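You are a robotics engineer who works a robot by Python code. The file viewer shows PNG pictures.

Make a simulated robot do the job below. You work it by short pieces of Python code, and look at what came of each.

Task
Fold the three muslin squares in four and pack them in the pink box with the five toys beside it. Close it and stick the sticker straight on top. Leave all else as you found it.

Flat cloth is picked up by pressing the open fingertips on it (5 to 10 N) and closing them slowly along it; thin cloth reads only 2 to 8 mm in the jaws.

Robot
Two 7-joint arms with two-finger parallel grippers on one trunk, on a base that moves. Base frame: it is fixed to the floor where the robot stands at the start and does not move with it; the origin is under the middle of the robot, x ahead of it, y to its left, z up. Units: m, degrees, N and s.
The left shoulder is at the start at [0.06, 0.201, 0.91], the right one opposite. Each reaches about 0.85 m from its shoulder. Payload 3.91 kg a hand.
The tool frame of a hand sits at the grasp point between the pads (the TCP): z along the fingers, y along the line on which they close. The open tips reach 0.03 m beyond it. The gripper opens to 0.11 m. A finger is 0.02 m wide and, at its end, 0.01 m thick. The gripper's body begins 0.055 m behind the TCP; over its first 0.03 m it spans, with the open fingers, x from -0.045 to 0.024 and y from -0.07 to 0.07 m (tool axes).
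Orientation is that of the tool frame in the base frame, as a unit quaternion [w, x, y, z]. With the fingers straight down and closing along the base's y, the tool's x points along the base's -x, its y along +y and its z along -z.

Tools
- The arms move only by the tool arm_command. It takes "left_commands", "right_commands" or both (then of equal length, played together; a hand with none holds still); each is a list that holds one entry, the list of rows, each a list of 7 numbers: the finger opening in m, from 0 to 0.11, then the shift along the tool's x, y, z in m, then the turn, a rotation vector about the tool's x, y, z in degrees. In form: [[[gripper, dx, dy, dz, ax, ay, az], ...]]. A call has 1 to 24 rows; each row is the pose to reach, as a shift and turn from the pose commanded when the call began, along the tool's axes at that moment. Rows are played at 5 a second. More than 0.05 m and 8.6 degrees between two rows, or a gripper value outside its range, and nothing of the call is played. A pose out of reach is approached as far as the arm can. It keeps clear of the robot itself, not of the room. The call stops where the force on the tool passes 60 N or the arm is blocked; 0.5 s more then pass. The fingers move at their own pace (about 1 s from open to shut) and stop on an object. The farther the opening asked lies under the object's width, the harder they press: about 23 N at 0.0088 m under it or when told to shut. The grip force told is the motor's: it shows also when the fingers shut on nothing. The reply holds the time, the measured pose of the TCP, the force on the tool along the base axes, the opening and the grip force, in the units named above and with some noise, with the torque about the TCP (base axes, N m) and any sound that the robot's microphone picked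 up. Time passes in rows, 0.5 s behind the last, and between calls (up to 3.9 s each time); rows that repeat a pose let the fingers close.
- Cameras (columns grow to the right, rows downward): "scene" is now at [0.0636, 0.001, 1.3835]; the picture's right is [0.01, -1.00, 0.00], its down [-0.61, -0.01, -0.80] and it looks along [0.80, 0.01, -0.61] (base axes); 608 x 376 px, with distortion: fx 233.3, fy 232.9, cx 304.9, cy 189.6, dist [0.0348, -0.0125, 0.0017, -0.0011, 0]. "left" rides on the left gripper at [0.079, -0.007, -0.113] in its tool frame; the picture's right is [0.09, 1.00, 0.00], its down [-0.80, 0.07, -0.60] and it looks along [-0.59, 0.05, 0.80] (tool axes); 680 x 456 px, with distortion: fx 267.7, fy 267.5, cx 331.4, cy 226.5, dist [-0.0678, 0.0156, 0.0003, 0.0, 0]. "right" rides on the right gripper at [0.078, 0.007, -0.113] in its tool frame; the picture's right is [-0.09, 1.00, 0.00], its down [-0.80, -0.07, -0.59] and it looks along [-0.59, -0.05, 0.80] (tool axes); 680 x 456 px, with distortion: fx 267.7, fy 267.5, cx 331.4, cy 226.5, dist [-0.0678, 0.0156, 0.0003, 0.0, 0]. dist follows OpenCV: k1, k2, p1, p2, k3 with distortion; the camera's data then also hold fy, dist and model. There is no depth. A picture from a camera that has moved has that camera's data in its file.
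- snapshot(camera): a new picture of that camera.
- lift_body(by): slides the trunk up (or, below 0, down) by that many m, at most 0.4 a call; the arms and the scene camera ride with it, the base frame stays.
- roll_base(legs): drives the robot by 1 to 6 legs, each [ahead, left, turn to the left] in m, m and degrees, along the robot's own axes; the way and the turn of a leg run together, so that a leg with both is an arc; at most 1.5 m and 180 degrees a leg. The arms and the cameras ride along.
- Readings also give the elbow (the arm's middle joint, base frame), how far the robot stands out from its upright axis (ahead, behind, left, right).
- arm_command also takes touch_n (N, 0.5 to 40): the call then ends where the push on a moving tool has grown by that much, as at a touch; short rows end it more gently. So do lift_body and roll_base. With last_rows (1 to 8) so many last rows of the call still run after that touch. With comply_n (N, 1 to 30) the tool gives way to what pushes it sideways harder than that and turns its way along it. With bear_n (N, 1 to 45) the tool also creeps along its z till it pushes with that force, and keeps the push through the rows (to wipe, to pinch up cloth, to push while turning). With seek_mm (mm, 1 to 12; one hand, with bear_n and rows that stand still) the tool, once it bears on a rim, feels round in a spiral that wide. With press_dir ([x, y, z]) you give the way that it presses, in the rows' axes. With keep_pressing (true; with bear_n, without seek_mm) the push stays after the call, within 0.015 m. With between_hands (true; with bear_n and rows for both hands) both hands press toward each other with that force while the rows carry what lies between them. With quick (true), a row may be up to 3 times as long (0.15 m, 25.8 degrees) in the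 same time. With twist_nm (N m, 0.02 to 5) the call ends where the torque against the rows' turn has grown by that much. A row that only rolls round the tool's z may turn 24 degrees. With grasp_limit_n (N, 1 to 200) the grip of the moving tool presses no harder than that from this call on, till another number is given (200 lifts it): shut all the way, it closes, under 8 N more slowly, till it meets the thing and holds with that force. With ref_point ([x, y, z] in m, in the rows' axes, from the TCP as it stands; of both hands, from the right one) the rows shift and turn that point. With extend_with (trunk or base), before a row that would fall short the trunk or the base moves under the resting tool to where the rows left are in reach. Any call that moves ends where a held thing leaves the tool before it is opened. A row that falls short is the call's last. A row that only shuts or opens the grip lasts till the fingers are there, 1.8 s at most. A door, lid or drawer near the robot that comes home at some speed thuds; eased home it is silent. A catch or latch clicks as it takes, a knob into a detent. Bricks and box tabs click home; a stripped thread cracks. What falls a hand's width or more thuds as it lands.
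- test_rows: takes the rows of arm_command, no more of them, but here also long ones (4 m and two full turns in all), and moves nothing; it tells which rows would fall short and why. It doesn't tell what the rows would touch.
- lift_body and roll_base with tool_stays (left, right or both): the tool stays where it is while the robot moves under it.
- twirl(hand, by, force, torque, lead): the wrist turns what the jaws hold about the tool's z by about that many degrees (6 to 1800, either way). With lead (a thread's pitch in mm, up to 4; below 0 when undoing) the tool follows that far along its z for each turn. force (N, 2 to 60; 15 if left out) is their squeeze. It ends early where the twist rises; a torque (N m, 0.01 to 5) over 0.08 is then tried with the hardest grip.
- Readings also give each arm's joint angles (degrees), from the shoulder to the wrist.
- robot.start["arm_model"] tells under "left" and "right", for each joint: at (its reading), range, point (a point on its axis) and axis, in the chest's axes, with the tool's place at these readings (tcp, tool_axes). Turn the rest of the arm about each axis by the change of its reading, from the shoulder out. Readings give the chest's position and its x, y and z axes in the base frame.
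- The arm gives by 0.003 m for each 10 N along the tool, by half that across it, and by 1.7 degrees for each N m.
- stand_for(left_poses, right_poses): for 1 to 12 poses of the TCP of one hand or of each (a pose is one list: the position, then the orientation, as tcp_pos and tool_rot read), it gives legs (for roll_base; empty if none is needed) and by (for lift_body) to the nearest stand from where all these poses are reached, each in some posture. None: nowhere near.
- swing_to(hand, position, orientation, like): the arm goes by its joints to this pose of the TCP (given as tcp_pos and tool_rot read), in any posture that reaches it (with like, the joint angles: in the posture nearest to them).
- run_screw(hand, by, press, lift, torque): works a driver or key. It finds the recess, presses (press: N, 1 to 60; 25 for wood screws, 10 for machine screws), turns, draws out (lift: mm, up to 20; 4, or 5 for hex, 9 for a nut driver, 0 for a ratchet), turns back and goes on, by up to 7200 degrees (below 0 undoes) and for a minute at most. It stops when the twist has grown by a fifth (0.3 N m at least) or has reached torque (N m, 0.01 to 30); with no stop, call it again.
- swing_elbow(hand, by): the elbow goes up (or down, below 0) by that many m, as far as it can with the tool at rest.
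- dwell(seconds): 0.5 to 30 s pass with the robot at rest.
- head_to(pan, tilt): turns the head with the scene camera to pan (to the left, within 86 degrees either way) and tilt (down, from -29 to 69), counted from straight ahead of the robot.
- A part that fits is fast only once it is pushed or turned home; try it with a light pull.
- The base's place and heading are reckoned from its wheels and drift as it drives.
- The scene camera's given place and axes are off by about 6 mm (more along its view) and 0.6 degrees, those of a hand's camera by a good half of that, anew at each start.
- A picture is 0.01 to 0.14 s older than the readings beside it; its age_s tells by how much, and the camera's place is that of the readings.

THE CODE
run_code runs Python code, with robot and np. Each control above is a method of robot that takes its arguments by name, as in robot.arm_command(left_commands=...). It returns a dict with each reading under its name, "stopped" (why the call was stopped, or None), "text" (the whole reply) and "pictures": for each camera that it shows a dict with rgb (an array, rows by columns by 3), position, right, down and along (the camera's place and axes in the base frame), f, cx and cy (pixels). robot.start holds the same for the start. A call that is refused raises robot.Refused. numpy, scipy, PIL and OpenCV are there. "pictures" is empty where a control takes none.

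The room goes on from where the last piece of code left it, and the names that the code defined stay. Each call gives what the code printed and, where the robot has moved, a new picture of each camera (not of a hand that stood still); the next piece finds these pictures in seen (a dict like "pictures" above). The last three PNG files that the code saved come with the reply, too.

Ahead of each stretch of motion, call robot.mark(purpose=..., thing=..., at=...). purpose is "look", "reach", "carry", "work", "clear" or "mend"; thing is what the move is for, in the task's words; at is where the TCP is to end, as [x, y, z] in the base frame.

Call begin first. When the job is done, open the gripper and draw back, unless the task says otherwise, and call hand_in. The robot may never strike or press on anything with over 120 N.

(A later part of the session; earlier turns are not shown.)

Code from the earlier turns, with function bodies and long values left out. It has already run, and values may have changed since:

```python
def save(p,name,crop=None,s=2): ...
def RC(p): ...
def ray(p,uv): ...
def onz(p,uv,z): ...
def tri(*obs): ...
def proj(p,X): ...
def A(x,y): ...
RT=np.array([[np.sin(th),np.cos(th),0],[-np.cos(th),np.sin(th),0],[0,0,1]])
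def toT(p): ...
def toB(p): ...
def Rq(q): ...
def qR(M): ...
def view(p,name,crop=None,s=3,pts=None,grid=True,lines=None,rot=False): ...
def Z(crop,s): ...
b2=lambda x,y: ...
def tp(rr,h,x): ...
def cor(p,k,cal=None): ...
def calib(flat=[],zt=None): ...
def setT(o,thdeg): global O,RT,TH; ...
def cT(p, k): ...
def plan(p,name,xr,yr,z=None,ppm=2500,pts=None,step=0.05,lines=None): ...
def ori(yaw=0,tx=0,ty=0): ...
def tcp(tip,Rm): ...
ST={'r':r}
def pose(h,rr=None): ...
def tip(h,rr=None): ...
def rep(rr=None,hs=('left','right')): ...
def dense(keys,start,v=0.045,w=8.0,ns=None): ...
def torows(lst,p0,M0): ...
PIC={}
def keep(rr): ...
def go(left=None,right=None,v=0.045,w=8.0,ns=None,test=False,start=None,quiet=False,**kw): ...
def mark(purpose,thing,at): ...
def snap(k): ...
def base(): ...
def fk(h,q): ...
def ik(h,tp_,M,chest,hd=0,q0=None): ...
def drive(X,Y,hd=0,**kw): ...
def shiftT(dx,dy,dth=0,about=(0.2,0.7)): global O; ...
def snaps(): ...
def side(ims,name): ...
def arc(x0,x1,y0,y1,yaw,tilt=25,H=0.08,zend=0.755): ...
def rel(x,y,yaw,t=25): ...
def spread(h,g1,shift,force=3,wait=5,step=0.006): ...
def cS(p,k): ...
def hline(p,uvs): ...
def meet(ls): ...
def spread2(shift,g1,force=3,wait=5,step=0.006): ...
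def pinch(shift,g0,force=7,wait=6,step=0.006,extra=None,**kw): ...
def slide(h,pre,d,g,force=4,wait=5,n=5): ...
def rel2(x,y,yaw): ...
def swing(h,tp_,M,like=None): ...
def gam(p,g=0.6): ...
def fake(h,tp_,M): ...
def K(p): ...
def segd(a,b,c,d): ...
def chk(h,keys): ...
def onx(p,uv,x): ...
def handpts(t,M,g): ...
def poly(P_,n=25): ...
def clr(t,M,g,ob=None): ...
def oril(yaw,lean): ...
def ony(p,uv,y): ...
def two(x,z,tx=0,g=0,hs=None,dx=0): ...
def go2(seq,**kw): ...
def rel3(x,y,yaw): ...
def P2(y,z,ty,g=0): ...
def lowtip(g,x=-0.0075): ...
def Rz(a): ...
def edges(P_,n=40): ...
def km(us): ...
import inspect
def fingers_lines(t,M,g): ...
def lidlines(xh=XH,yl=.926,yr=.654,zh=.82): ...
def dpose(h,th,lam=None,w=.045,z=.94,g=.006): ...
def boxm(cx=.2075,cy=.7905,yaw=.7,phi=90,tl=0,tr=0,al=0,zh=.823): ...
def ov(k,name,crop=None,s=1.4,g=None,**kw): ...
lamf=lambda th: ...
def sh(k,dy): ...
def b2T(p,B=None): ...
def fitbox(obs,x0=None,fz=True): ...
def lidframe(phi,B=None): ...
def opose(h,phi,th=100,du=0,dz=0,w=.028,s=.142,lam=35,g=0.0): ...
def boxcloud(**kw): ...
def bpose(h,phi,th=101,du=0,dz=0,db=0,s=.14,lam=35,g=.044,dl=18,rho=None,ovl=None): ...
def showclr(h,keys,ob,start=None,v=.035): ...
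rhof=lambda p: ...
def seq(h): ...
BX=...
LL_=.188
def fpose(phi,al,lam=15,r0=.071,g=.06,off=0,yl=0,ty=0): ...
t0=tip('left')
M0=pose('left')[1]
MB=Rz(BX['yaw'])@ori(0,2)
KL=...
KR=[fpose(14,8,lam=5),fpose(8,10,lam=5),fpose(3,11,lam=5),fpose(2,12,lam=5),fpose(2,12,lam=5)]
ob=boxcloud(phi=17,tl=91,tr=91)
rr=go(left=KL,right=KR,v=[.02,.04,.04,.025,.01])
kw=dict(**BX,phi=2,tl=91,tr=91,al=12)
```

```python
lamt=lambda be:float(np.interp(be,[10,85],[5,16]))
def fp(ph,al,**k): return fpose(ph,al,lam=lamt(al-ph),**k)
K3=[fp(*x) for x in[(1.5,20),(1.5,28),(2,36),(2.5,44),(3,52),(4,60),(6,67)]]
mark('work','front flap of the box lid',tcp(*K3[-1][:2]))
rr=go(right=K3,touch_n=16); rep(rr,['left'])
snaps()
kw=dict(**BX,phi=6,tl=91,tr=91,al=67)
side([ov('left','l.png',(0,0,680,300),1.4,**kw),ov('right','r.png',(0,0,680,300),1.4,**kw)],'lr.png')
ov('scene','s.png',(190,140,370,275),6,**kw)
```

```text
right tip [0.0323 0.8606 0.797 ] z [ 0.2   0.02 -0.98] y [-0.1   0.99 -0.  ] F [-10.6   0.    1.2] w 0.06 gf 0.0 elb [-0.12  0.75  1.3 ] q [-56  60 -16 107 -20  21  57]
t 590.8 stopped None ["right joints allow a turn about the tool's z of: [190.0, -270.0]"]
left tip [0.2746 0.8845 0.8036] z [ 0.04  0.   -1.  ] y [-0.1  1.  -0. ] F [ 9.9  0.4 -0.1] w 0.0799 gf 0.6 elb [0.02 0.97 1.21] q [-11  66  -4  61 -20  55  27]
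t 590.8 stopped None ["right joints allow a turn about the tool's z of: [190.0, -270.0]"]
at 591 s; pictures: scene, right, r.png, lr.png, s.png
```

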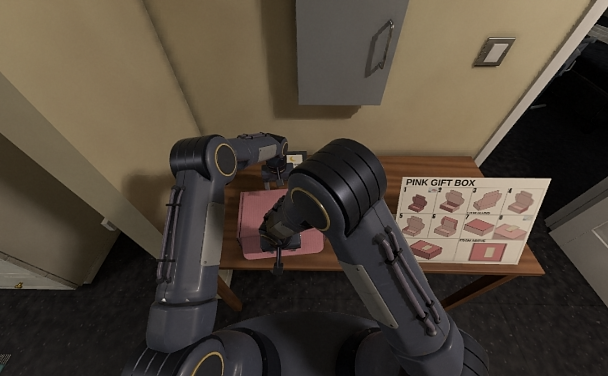

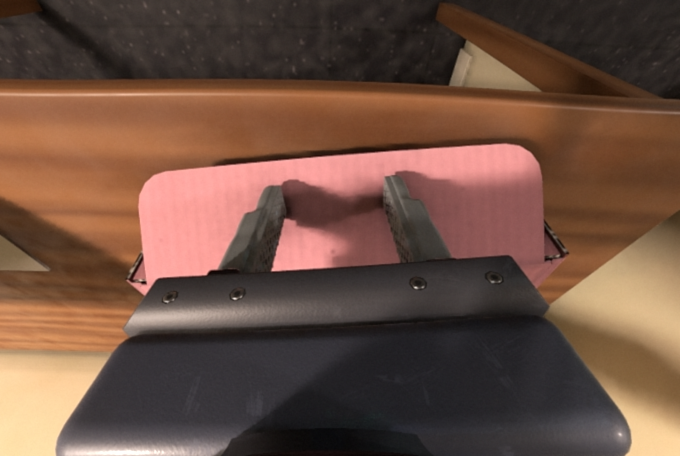

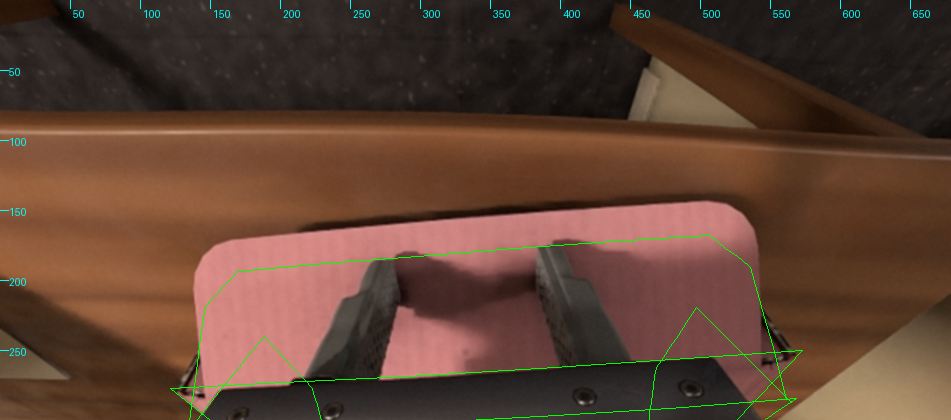

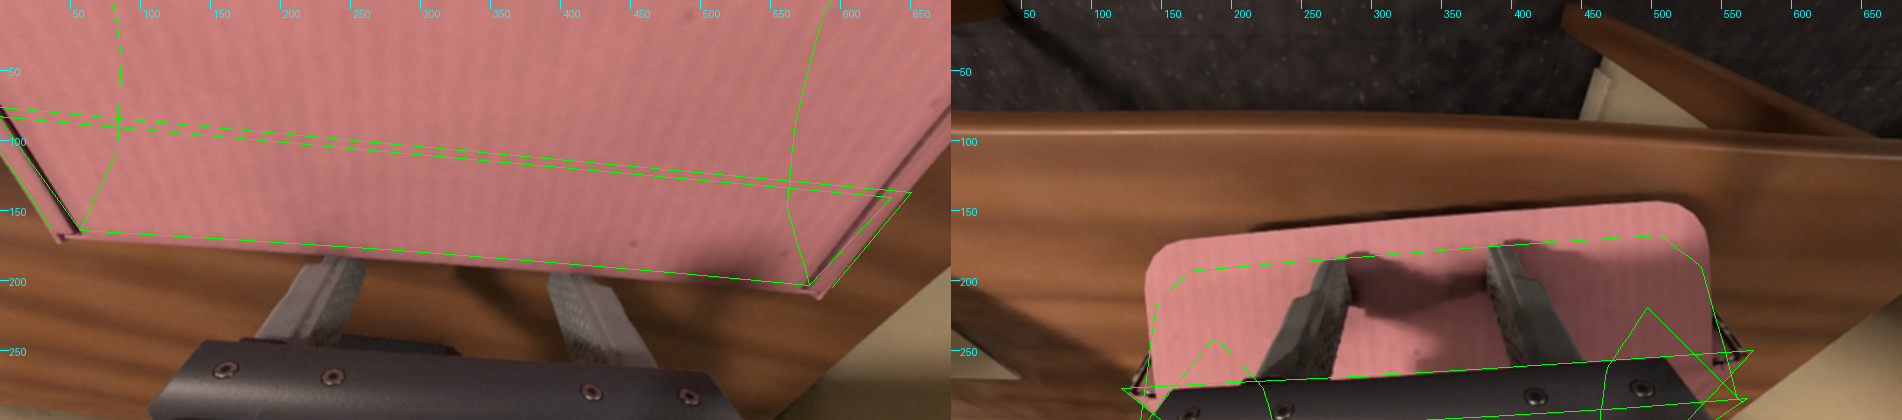

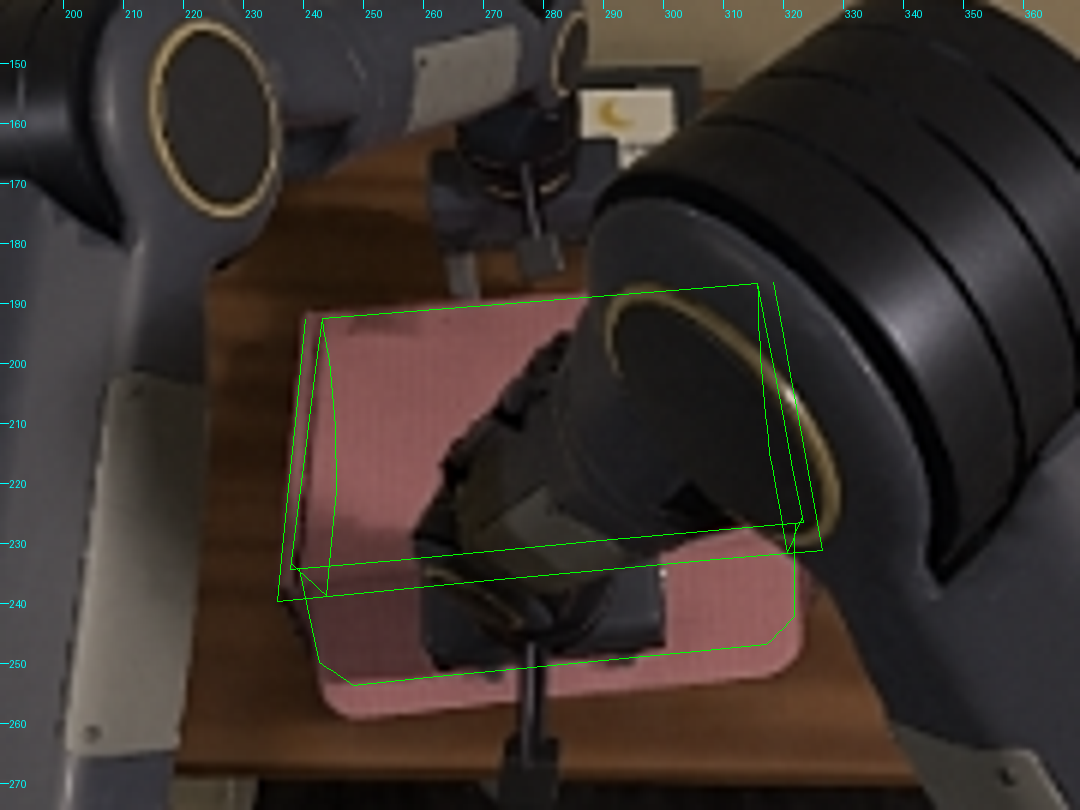

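```python
L_,R_,S_=PIC['left'],PIC['right'],PIC['scene']
def T2b(p,B=None):
    B=B or BX; return (np.asarray(p,float)-[B['cx'],B['cy'],0])@Rz(B['yaw'])
print('back corners',[T2b(onz(L_,u,.8245)).round(4) for u in[(41,171),(586,214)]])
print('front corners',[T2b(onz(R_,u,.8235)).round(4) for u in[(127,281),(568,255)]])
def ray2(p,uv):
    a=T2b(p['position']); b=T2b(onz(p,uv,.70)); return a[[0,2]],(b-a)[[0,2]]
def x2(r1,r2):
    s=np.linalg.solve(np.array([r1[1],-r2[1]]).T,r2[0]-r1[0]); return r1[0]+s[0]*r1[1]
for u in[(250,164.5),(340,155.5),(450,147)]:
    r=ray2(R_,u); print(u,x2(r,ray2(S_,(282,256))).round(4))
def flapfit(p,uv,dx=0.,Lf=.078):
    o,d=ray2(p,uv); d=d/np.linalg.norm(d); n=np.array([-d[1],d[0]]); out=[]
    for ph in np.arange(0,32,2.):
        C=np.array([.096+dx-LL_*np.cos(np.radians(ph)),BX['zh']+LL_*np.sin(np.radians(ph))])
        be=np.radians(np.arange(10,120,.1)); E=C+Lf*np.stack([-np.cos(be),-np.sin(be)],1); i=np.abs((E-o)@n).argmin()
        M=pose('right')[1]; F=T2b(tip('right')-.01*M[:,0])[[0,2]]; ef=(E[i]-C)/Lf
        out.append((ph,round(np.degrees(be[i])+ph,1),'r',round(float((F-C)@ef),4),'off',round(float((F-C)@[ef[1],-ef[0]]),4),E[i].round(4).tolist()))
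    return out
for o in flapfit(R_,(340,155.5),.003)[:6]: print(o)
print(T2b(tip('right')),T2b(K3[-1][0]))
view(gam(R_,.8),'z.png',(480,190,620,320),6)
```

```text
back corners [array([ 0.1018, -0.1485,  0.8245]), array([0.1035, 0.1476, 0.8245])]
front corners [array([-0.09  , -0.1493,  0.8235]), array([-0.09  ,  0.1494,  0.8235])]
(250, 164.5) [-0.1517  0.7877]
(340, 155.5) [-0.1499  0.7837]
(450, 147) [-0.1493  0.7822]
(np.float64(0.0), np.float64(12.8), 'r', 0.038, 'off', -0.0175, [-0.1651, 0.8072])
(np.float64(2.0), np.float64(25.4), 'r', 0.0433, 'off', -0.0162, [-0.1605, 0.8001])
(np.float64(4.0), np.float64(36.8), 'r', 0.0492, 'off', -0.0142, [-0.1541, 0.7954])
(np.float64(6.0), np.float64(38.8), 'r', 0.0532, 'off', -0.0194, [-0.1535, 0.8019])
(np.float64(8.0), np.float64(40.8), 'r', 0.0574, 'off', -0.0245, [-0.1527, 0.8084])
(np.float64(10.0), np.float64(42.8), 'r', 0.0618, 'off', -0.0294, [-0.1517, 0.8149])
[-0.132   0.0003  0.797 ] [-0.1272  0.      0.7984]
at 591 s; pictures: z.png
```

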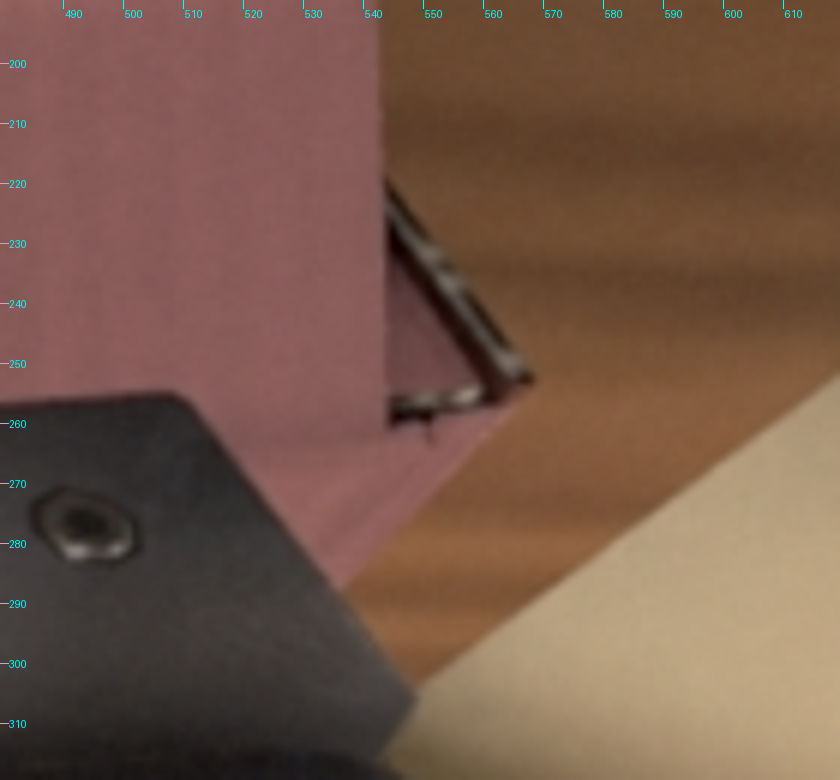

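```python
def onyb(p,uv,y):
    a=T2b(p['position']); b=T2b(onz(p,uv,.70)); return (a+(b-a)*(y-a[1])/(b[1]-a[1])).round(4)
for u,y in[((544,262),.1335),((543,220),.133),((541.5,175),.132),((139.5,200),-.132),((141,250),-.133),((143,283),-.1335)]: print(u,onyb(R_,u,y))
B2=dict(BX); B2['cx']+=.0063*np.cos(np.radians(BX['yaw'])); B2['cy']+=.0063*np.sin(np.radians(BX['yaw']))
ims=[]
for ph,al in[(1,42),(2,50)]:
    ims.append(ov('right','r.png',(100,120,600,320),1.9,**B2,phi=ph,al=al,tl=91,tr=91))
side(ims,'lr.png')
view(gam(R_,.8),'z.png',(230,140,450,280),6)
```

```text
(544, 262) [-0.0875  0.1335  0.8259]
(543, 220) [-0.1073  0.133   0.8072]
(541.5, 175) [-0.1286  0.132   0.7882]
(139.5, 200) [-0.1305 -0.132   0.7851]
(141, 250) [-0.1076 -0.133   0.8105]
(143, 283) [-0.0922 -0.1335  0.8271]
at 591 s; pictures: r.png, lr.png, z.png
```

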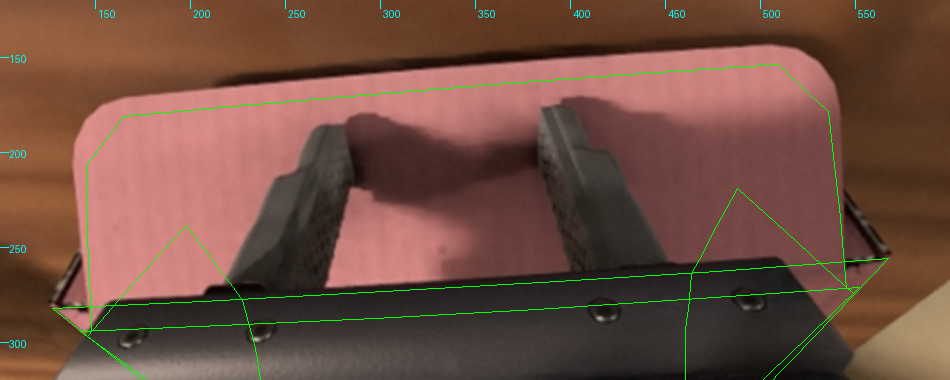

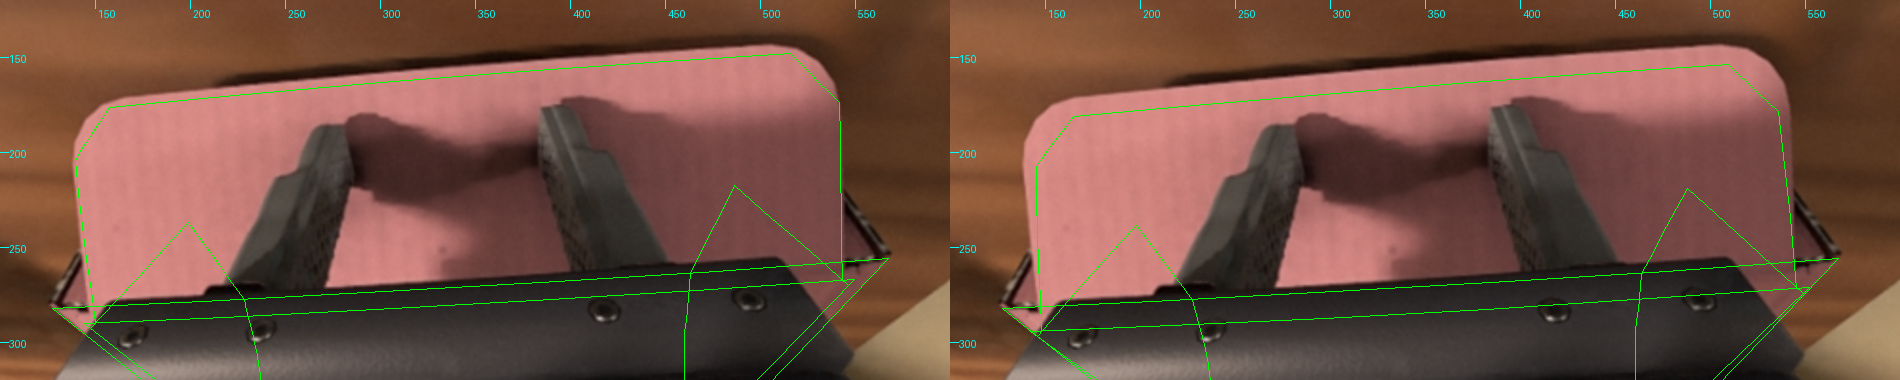

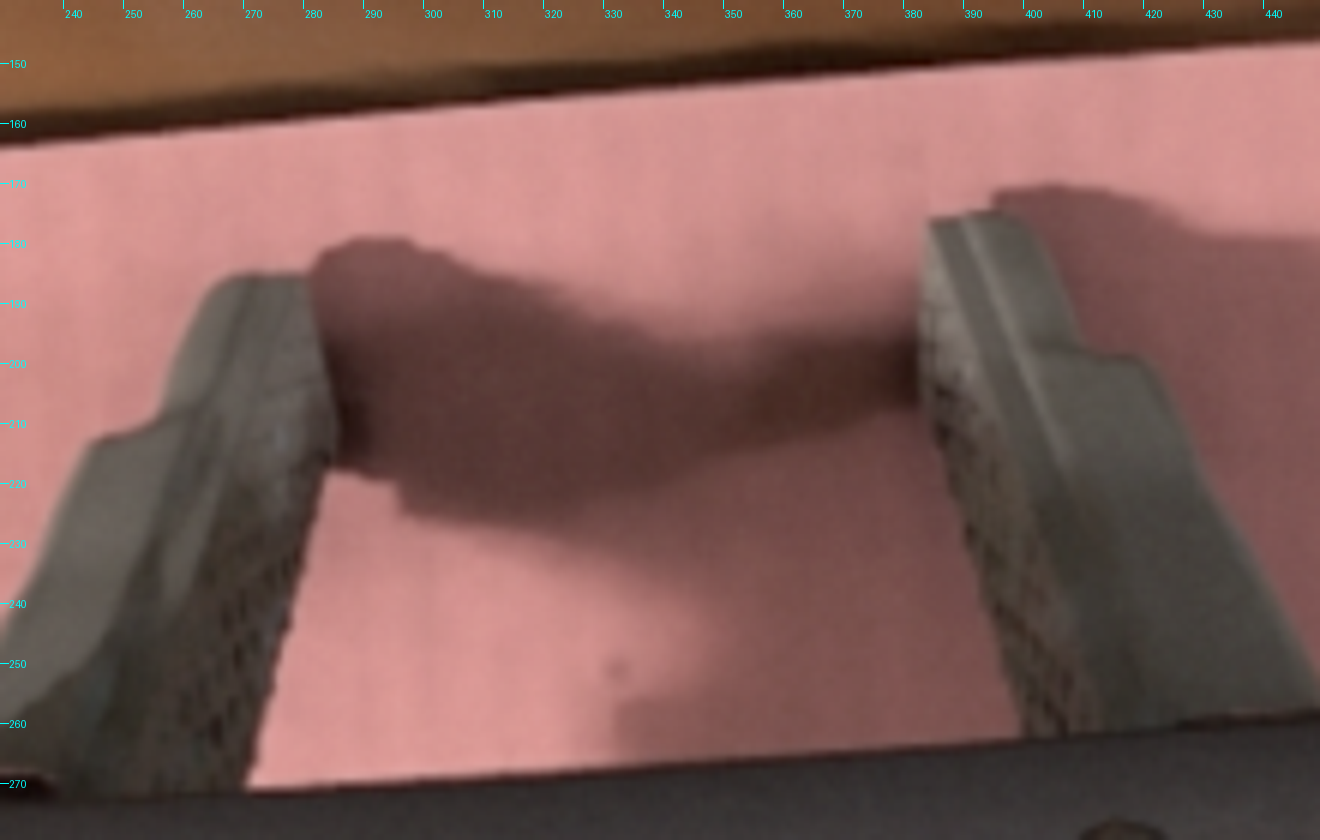

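```python
LL_=.19
def fq(ph,al,F=9.,r=.044,lam=12):
    t,M,g=fpose(ph,al,lam=lam,r0=r+.02,off=.002)
    return (t+Rz(BX['yaw'])@[.0028+.0008*F,0,0],M,g)
print(T2b(fq(.5,44,F=10.5)[0]),T2b(K3[-1][0]))
K4=[fq(ph,al,F) for ph,al,F in[(2,51,10.3),(4,59,10),(7,69,9.5),(10,77,9.2),(13.5,84,9),(17,89,9),(20.5,93,9),(24,96,9),(27.5,99,9),(28.5,105,9),(28.5,111,9.5)]]
# rows are relative to the commanded pose, which lies ahead of the deflected hand
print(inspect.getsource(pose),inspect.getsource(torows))
```

```text
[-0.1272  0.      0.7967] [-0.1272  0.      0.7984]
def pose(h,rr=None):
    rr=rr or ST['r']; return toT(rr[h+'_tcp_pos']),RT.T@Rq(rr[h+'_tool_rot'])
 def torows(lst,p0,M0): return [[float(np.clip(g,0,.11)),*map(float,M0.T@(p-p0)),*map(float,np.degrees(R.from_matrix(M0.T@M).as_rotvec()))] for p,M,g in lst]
at 591 s; pictures: none, as the robot has not moved
```

```python
def cmd(k): return (tcp(k[0],k[1]),k[1],k[2])
mark('work','front flap of the box lid',tcp(*K4[-1][:2]))
rr=go(right=K4,start={'right':cmd(K3[-1])},touch_n=12); rep(rr,['left'])
snaps(); L_,R_,S_=PIC['left'],PIC['right'],PIC['scene']
kw=dict(**B2,phi=28.5,tl=91,tr=91,al=111)
side([ov('left','l.png',(0,0,680,300),1.4,**kw),ov('right','r.png',(0,0,680,300),1.4,**kw)],'lr.png')
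ov('scene','s.png',(190,140,370,275),6,**kw)
```

```text
right tip [0.0843 0.8658 0.8698] z [ 0.2   0.02 -0.98] y [-0.1   0.99  0.  ] F [-1.1  0.1  0.2] w 0.06 gf 0.0 elb [-0.12  0.7   1.32] q [-50  52 -12  97 -20  36  50]
t 595.0 stopped None ["right joints allow a turn about the tool's z of: [180.0, -250.0]"]
left tip [0.2712 0.8837 0.8027] z [ 0.03  0.   -1.  ] y [-0.1  1.   0. ] F [1.  0.1 0.2] w 0.0797 gf 0.0 elb [0.02 0.97 1.21] q [-11  66  -4  62 -20  55  27]
t 595.0 stopped None ["right joints allow a turn about the tool's z of: [180.0, -250.0]"]
at 595 s; pictures: scene, right, r.png, lr.png, s.png
```

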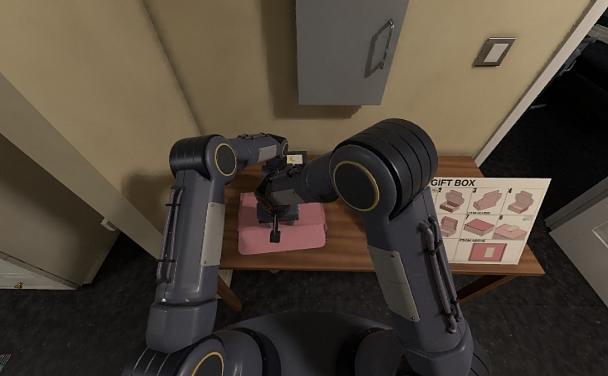

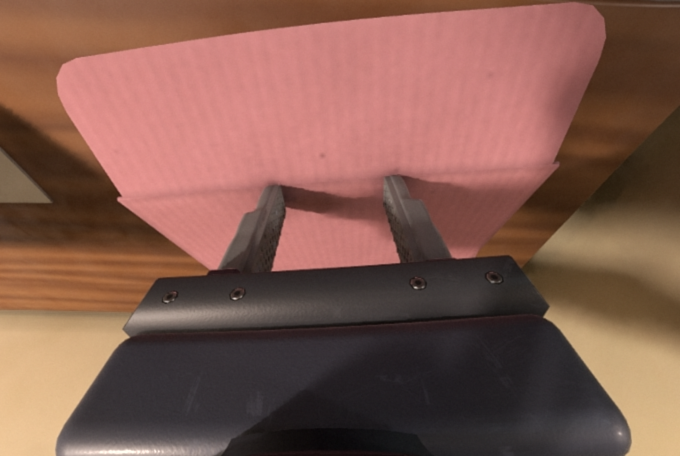

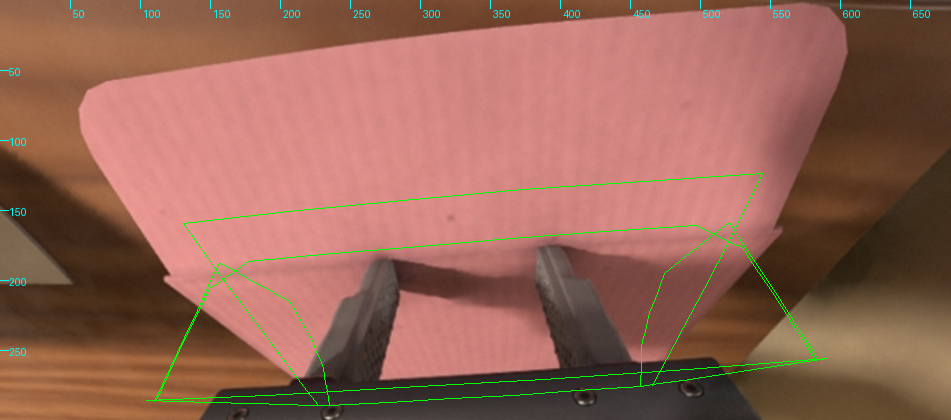

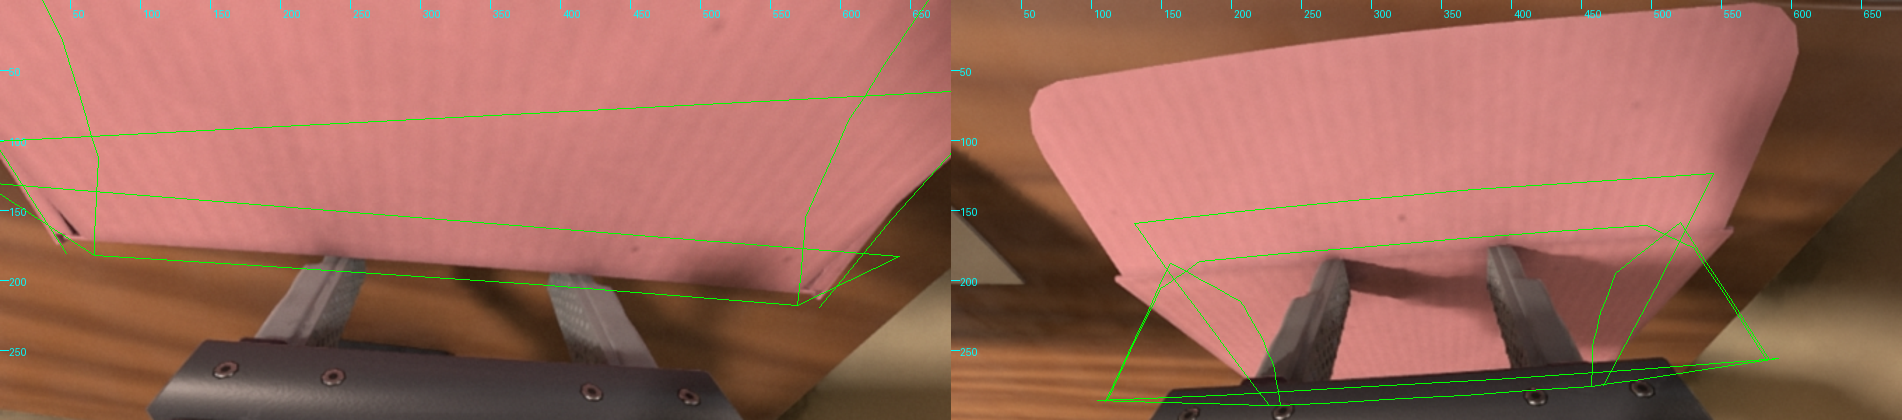

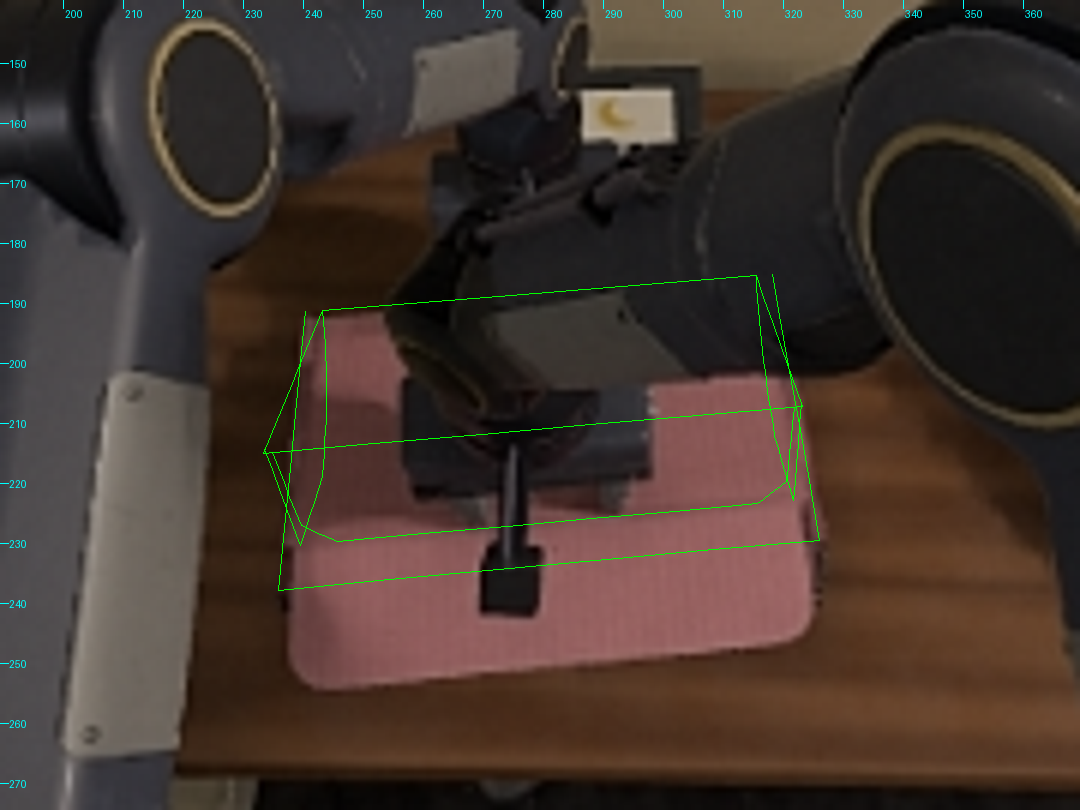

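```python
for u,y in[((553,166),.1335),((123,197),-.1335),((604,45),.132),((58,90),-.132),((580,105),.133),((85,140),-.133)]: print(u,onyb(R_,u,y))
print('back corners',[T2b(onz(L_,u,.8245)).round(4) for u in[(40,173),(585,214)]])
B2=dict(BX); B2['cx']+=.003*np.cos(np.radians(BX['yaw'])); B2['cy']+=.003*np.sin(np.radians(BX['yaw']))
ov('right','r.png',(0,0,680,300),2,**B2,phi=12.5,al=17,tl=91,tr=91)
print(T2b(tip('right')))
```

```text
(553, 166) [-0.0848  0.1335  0.8643]
(123, 197) [-0.0877 -0.1335  0.865 ]
(604, 45) [-0.1456  0.132   0.8547]
(58, 90) [-0.1503 -0.132   0.8542]
(580, 105) [-0.1197  0.133   0.8594]
(85, 140) [-0.1257 -0.133   0.8601]
back corners [array([ 0.0991, -0.1493,  0.8245]), array([0.1   , 0.1455, 0.8245])]
[-0.0798  0.0002  0.8698]
at 595 s; pictures: r.png
```

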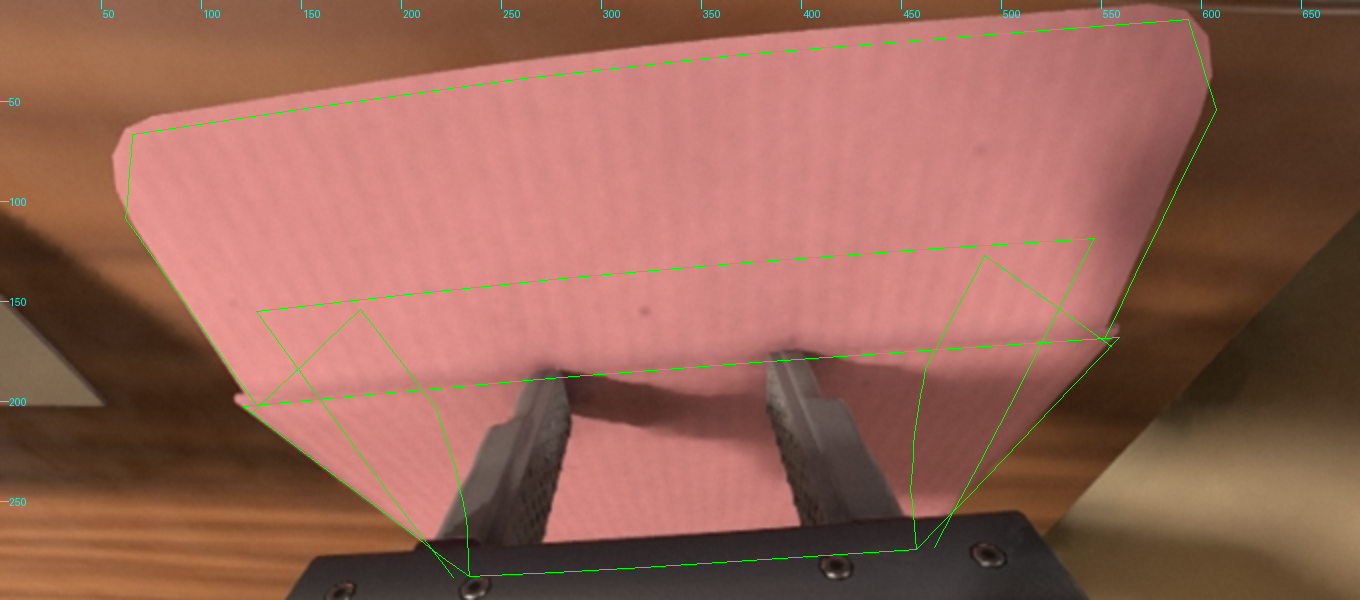

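```python
BX['cy']=.8725
def fq(ph,al,r=.063,lam=12,Fx=None,Fz=None,off=0):
    be=al-ph; Fx=float(np.interp(be,[10,45,70],[1,7,7])) if Fx is None else Fx; Fz=float(np.interp(be,[10,45,70],[2,2,0])) if Fz is None else Fz
    H,es,en,ey=lidframe(ph); a=np.radians(al); ef=es*np.cos(a)+en*np.sin(a); nf=-es*np.sin(a)+en*np.cos(a)
    M=Rz(BX['yaw'])@ori(0,lam); o=float(np.interp(be-lam,[0,30],[.002,.004]))
    t=H+es*LL_-nf*(o+off)+ef*r+.01*M[:,0]
    return (t+Rz(BX['yaw'])@[.0028+.0008*Fx,0,-.0003*Fz],M,.06)
t0=tip('right')
K5=[(t0+Rz(BX['yaw'])@[-.03,0,.003],Rz(BX['yaw'])@ori(0,8),.06),fq(12.3,21,lam=5,off=.005,Fx=0,Fz=0)]
K5+=[fq(ph,al,lam=l) for ph,al,l in[(7,22,5),(1.5,24,5),(1.5,34,6),(1.7,44,7),(2.2,54,8),(2.8,63,9),(3.6,71,10),(5,78,11),(7,83,12)]]
print([T2b(k[0])[[0,2]].round(3).tolist() for k in K5])
mark('mend','front flap of the box lid',tcp(*K5[-1][:2]))
rr=go(right=K5[:2],v=.03)
rr=go(right=K5[2:],touch_n=16); rep(rr,['left'])
snaps(); L_,R_,S_=PIC['left'],PIC['right'],PIC['scene']
B2=dict(BX); B2['cx']+=.005*np.cos(np.radians(BX['yaw'])); B2['cy']+=.005*np.sin(np.radians(BX['yaw']))
ov('right','r.png',(0,60,680,340),2.5,**B2,phi=7,al=83,tl=91,tr=91)
ov('scene','s.png',(190,140,370,275),6,**B2,phi=7,al=83,tl=91,tr=91)
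```

```text
[[-0.11, 0.873], [-0.16, 0.862], [-0.16, 0.832], [-0.158, 0.807], [-0.152, 0.797], [-0.145, 0.789], [-0.137, 0.783], [-0.13, 0.779], [-0.123, 0.778], [-0.117, 0.78], [-0.113, 0.785]]
right tip [0.0041 0.8565 0.8608] z [ 0.09  0.01 -1.  ] y [-0.1   0.99  0.  ] F [-0.4  0.2 -0.3] w 0.06 gf 0.0 elb [-0.13  0.7   1.34] q [-53  49 -10 107 -17  36  54]
t 596.2 stopped None ["right joints allow a turn about the tool's z of: [180.0, -260.0]"]
right tip [0.0297 0.8585 0.7833] z [ 0.14  0.01 -0.99] y [-0.1   0.99 -0.  ] F [-4.1  0.1  4.2] w 0.06 gf 0.0 elb [-0.11  0.75  1.29] q [-52  62 -14 105 -19  23  55]
t 600.8 stopped stopped in row 8 (right hand): the force on the tool changed by as much as was asked; the commanded pose now lies on the row's line, as far along as the tool got ["right joints allow a turn about the tool's z of: [180.0, -260.0]", "stopped in row 8 (right hand): the force on the tool changed by as much as was asked; the commanded pose now lies on the row's line, as far along as the tool got"]
left tip [0.2746 0.8845 0.8036] z [ 0.04  0.   -1.  ] y [-0.1   0.99 -0.  ] F [4.2 0.6 0.5] w 0.0799 gf 0.1 elb [0.02 0.97 1.21] q [-11  66  -4  61 -20  55  27]
t 600.8 stopped stopped in row 8 (right hand): the force on the tool changed by as much as was asked; the commanded pose now lies on the row's line, as far along as the tool got ["right joints allow a turn about the tool's z of: [180.0, -260.0]", "stopped in row 8 (right hand): the force on the tool changed by as much as was asked; the commanded pose now lies on the row's line, as far along as the tool got"]
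at 601 s; pictures: scene, right, r.png, s.png
```

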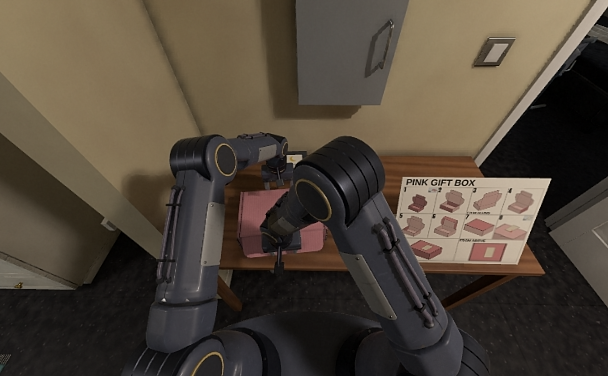

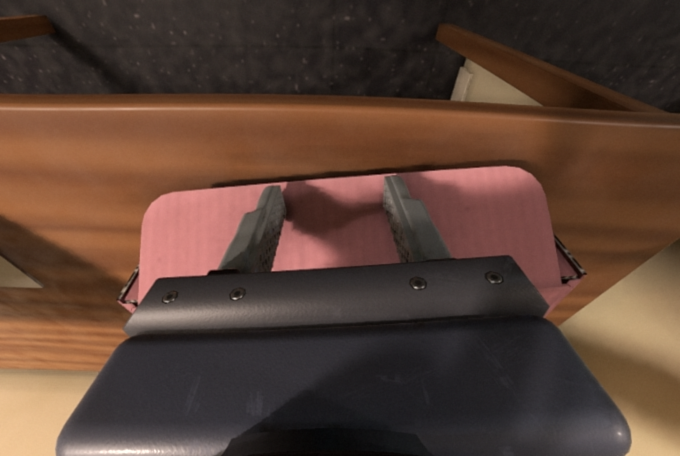

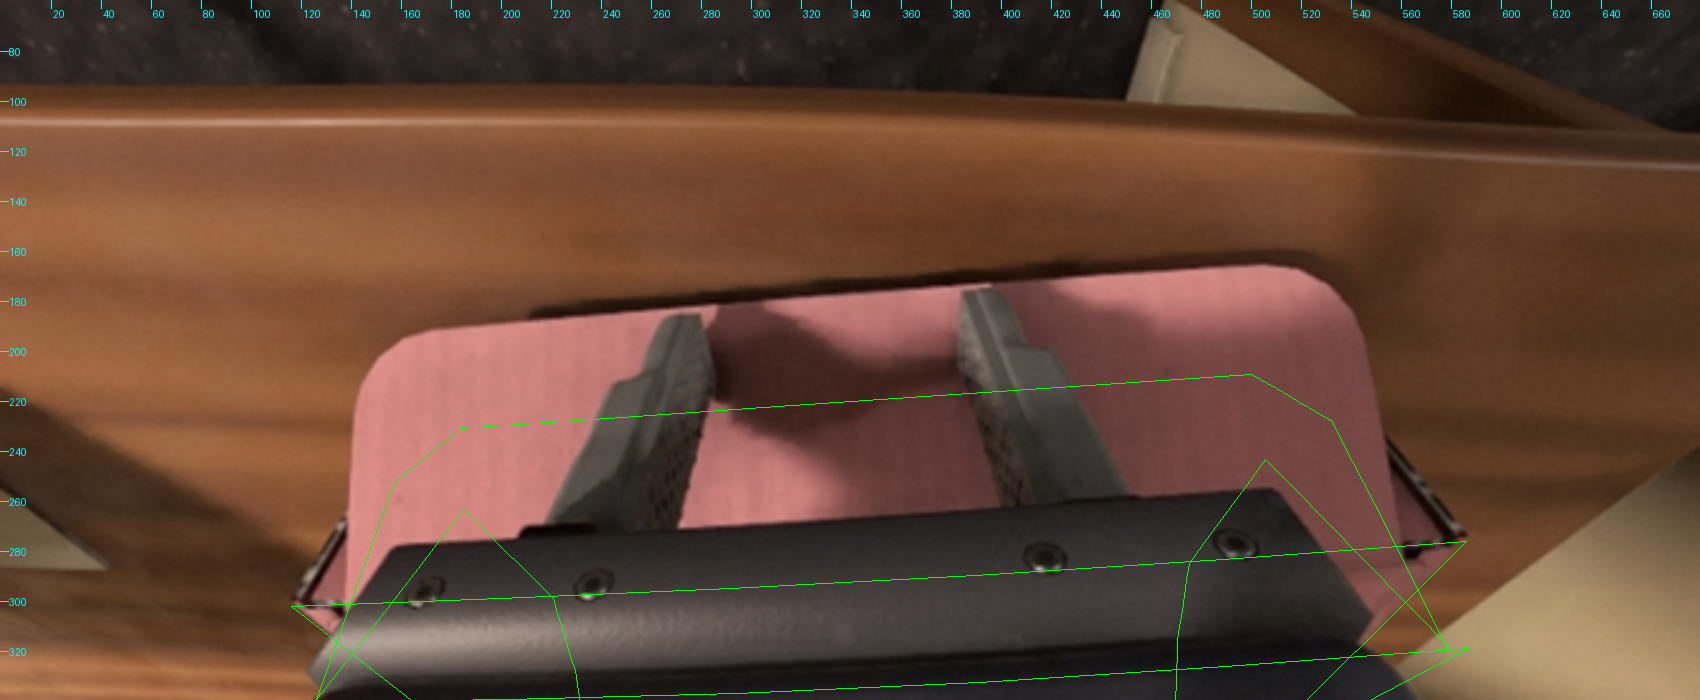

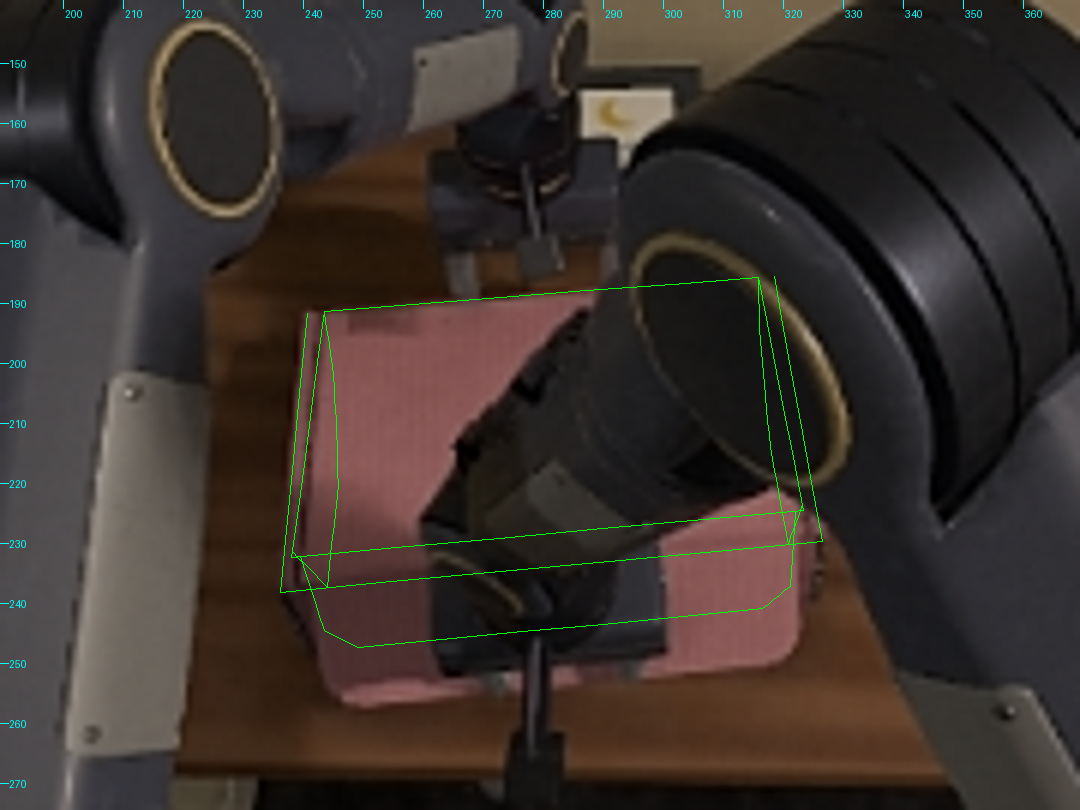

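```python
for u,y in[((560,282),.1335),((555,235),.133),((546,192),.132),((141,220),-.132),((139,270),-.133),((137,303),-.1335)]: print(u,onyb(R_,u,y))
print('front corners',[onyb(R_,u,y) for u,y in[((586,275),.149),((116,301),-.149)]])
print('back corners',[T2b(onz(L_,u,.8245)).round(4) for u in[(41,171),(586,214)]])
print(T2b(tip('right')),T2b(tip('left')),np.array(ST['r']['right_torque'])@RT)
side([view(gam(R_,.8),'z.png',(510,210,610,330),7),view(gam(R_,.8),'z.png',(90,240,190,360),7)],'z.png')
view(L_,'l.png',None,1.5)
```

```text
(560, 282) [-0.0886  0.1335  0.8251]
(555, 235) [-0.1081  0.133   0.8042]
(546, 192) [-0.1246  0.132   0.7829]
(141, 220) [-0.1246 -0.132   0.7816]
(139, 270) [-0.1033 -0.133   0.8076]
(137, 303) [-0.0905 -0.1335  0.8249]
front corners [array([-0.0916,  0.149 ,  0.8235]), array([-0.0917, -0.149 ,  0.8235])]
back corners [array([ 0.1017, -0.1474,  0.8245]), array([0.1035, 0.1485, 0.8245])]
[-0.1347 -0.0005  0.7833] [0.1116 0.0009 0.8036] [-0.0265 -0.0316  0.    ]
at 601 s; pictures: z.png, l.png
```

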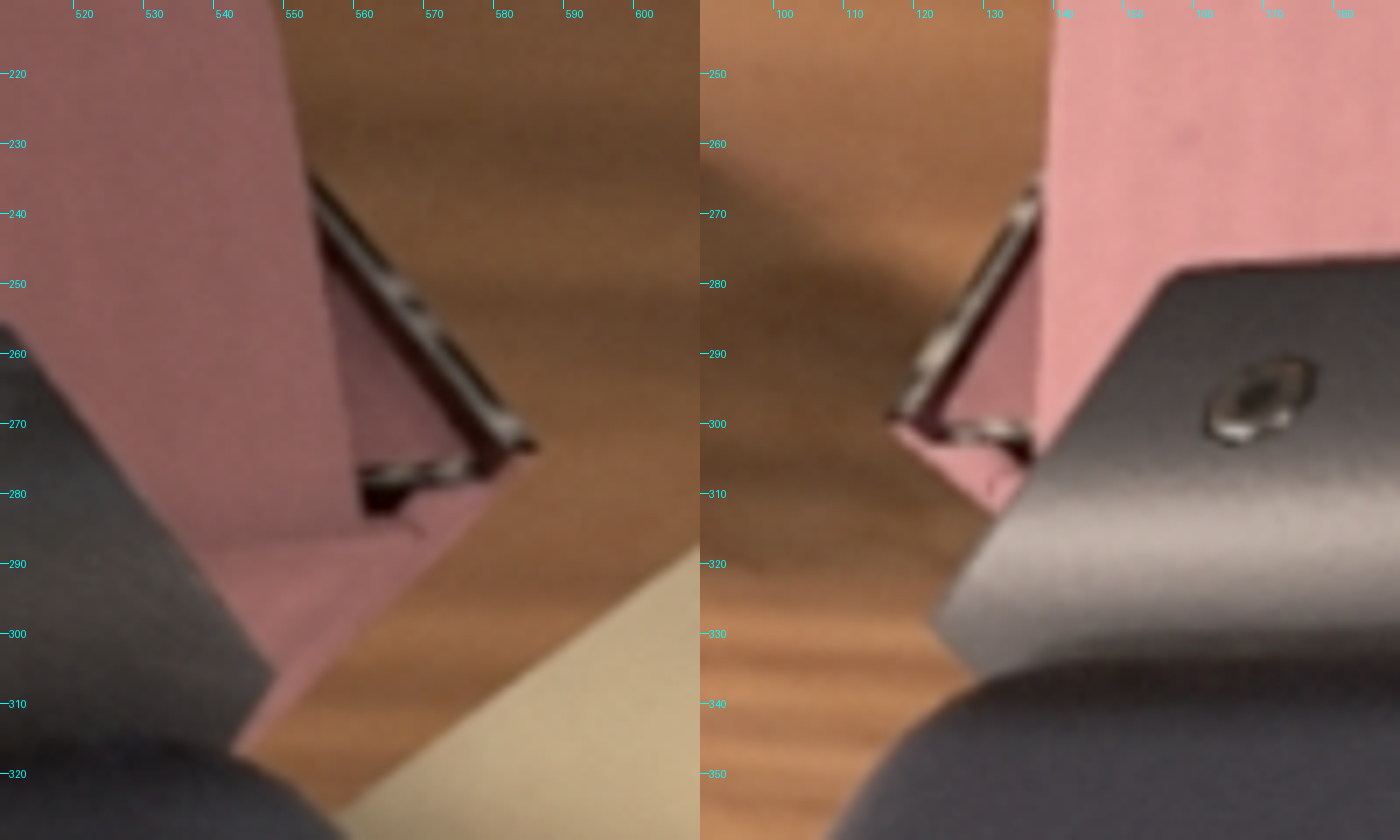

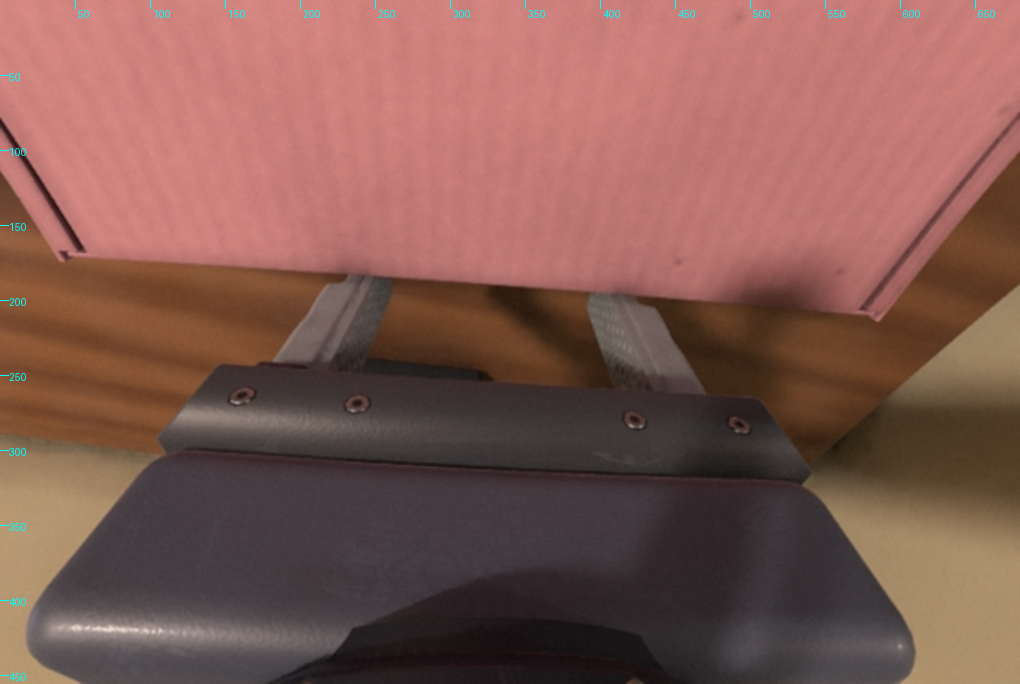

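```python
K6=[fq(3,36,r=.06,lam=7,Fx=0,Fz=0),fq(13,27,r=.066,lam=5,Fx=0,Fz=0,off=.004)]
mark('mend','front flap of the box lid',tcp(*K6[-1][:2]))
rr=go(right=K6,v=.02); rep(rr,['left'])
snaps(); L_,R_,S_=PIC['left'],PIC['right'],PIC['scene']
print(T2b(tip('right')),T2b(K6[-1][0]),T2b(tip('left')))
ov('right','r.png',(0,60,680,340),2.5,**B2,phi=12,al=27,tl=91,tr=91)
ov('scene','s.png',(190,140,370,275),6,**B2,phi=12,al=27,tl=91,tr=91)
```

```text
right tip [0.0023 0.8562 0.8548] z [ 0.09  0.01 -1.  ] y [-0.1   0.99  0.  ] F [-1.3  0.4  0.4] w 0.06 gf 0.0 elb [-0.13  0.7   1.34] q [-53  50 -11 108 -16  34  53]
t 602.3 stopped None ["right joints allow a turn about the tool's z of: [180.0, -260.0]"]
left tip [0.2733 0.8838 0.8034] z [ 0.04  0.   -1.  ] y [-0.1  1.  -0. ] F [ 0.1 -0.2  0. ] w 0.0797 gf 0.2 elb [0.02 0.97 1.21] q [-11  66  -4  61 -20  55  27]
t 602.3 stopped None ["right joints allow a turn about the tool's z of: [180.0, -260.0]"]
[-0.1622 -0.0001  0.8548] [-0.1619 -0.      0.8568] [0.1102 0.0003 0.8034]
at 602 s; pictures: scene, right, r.png, s.png
```

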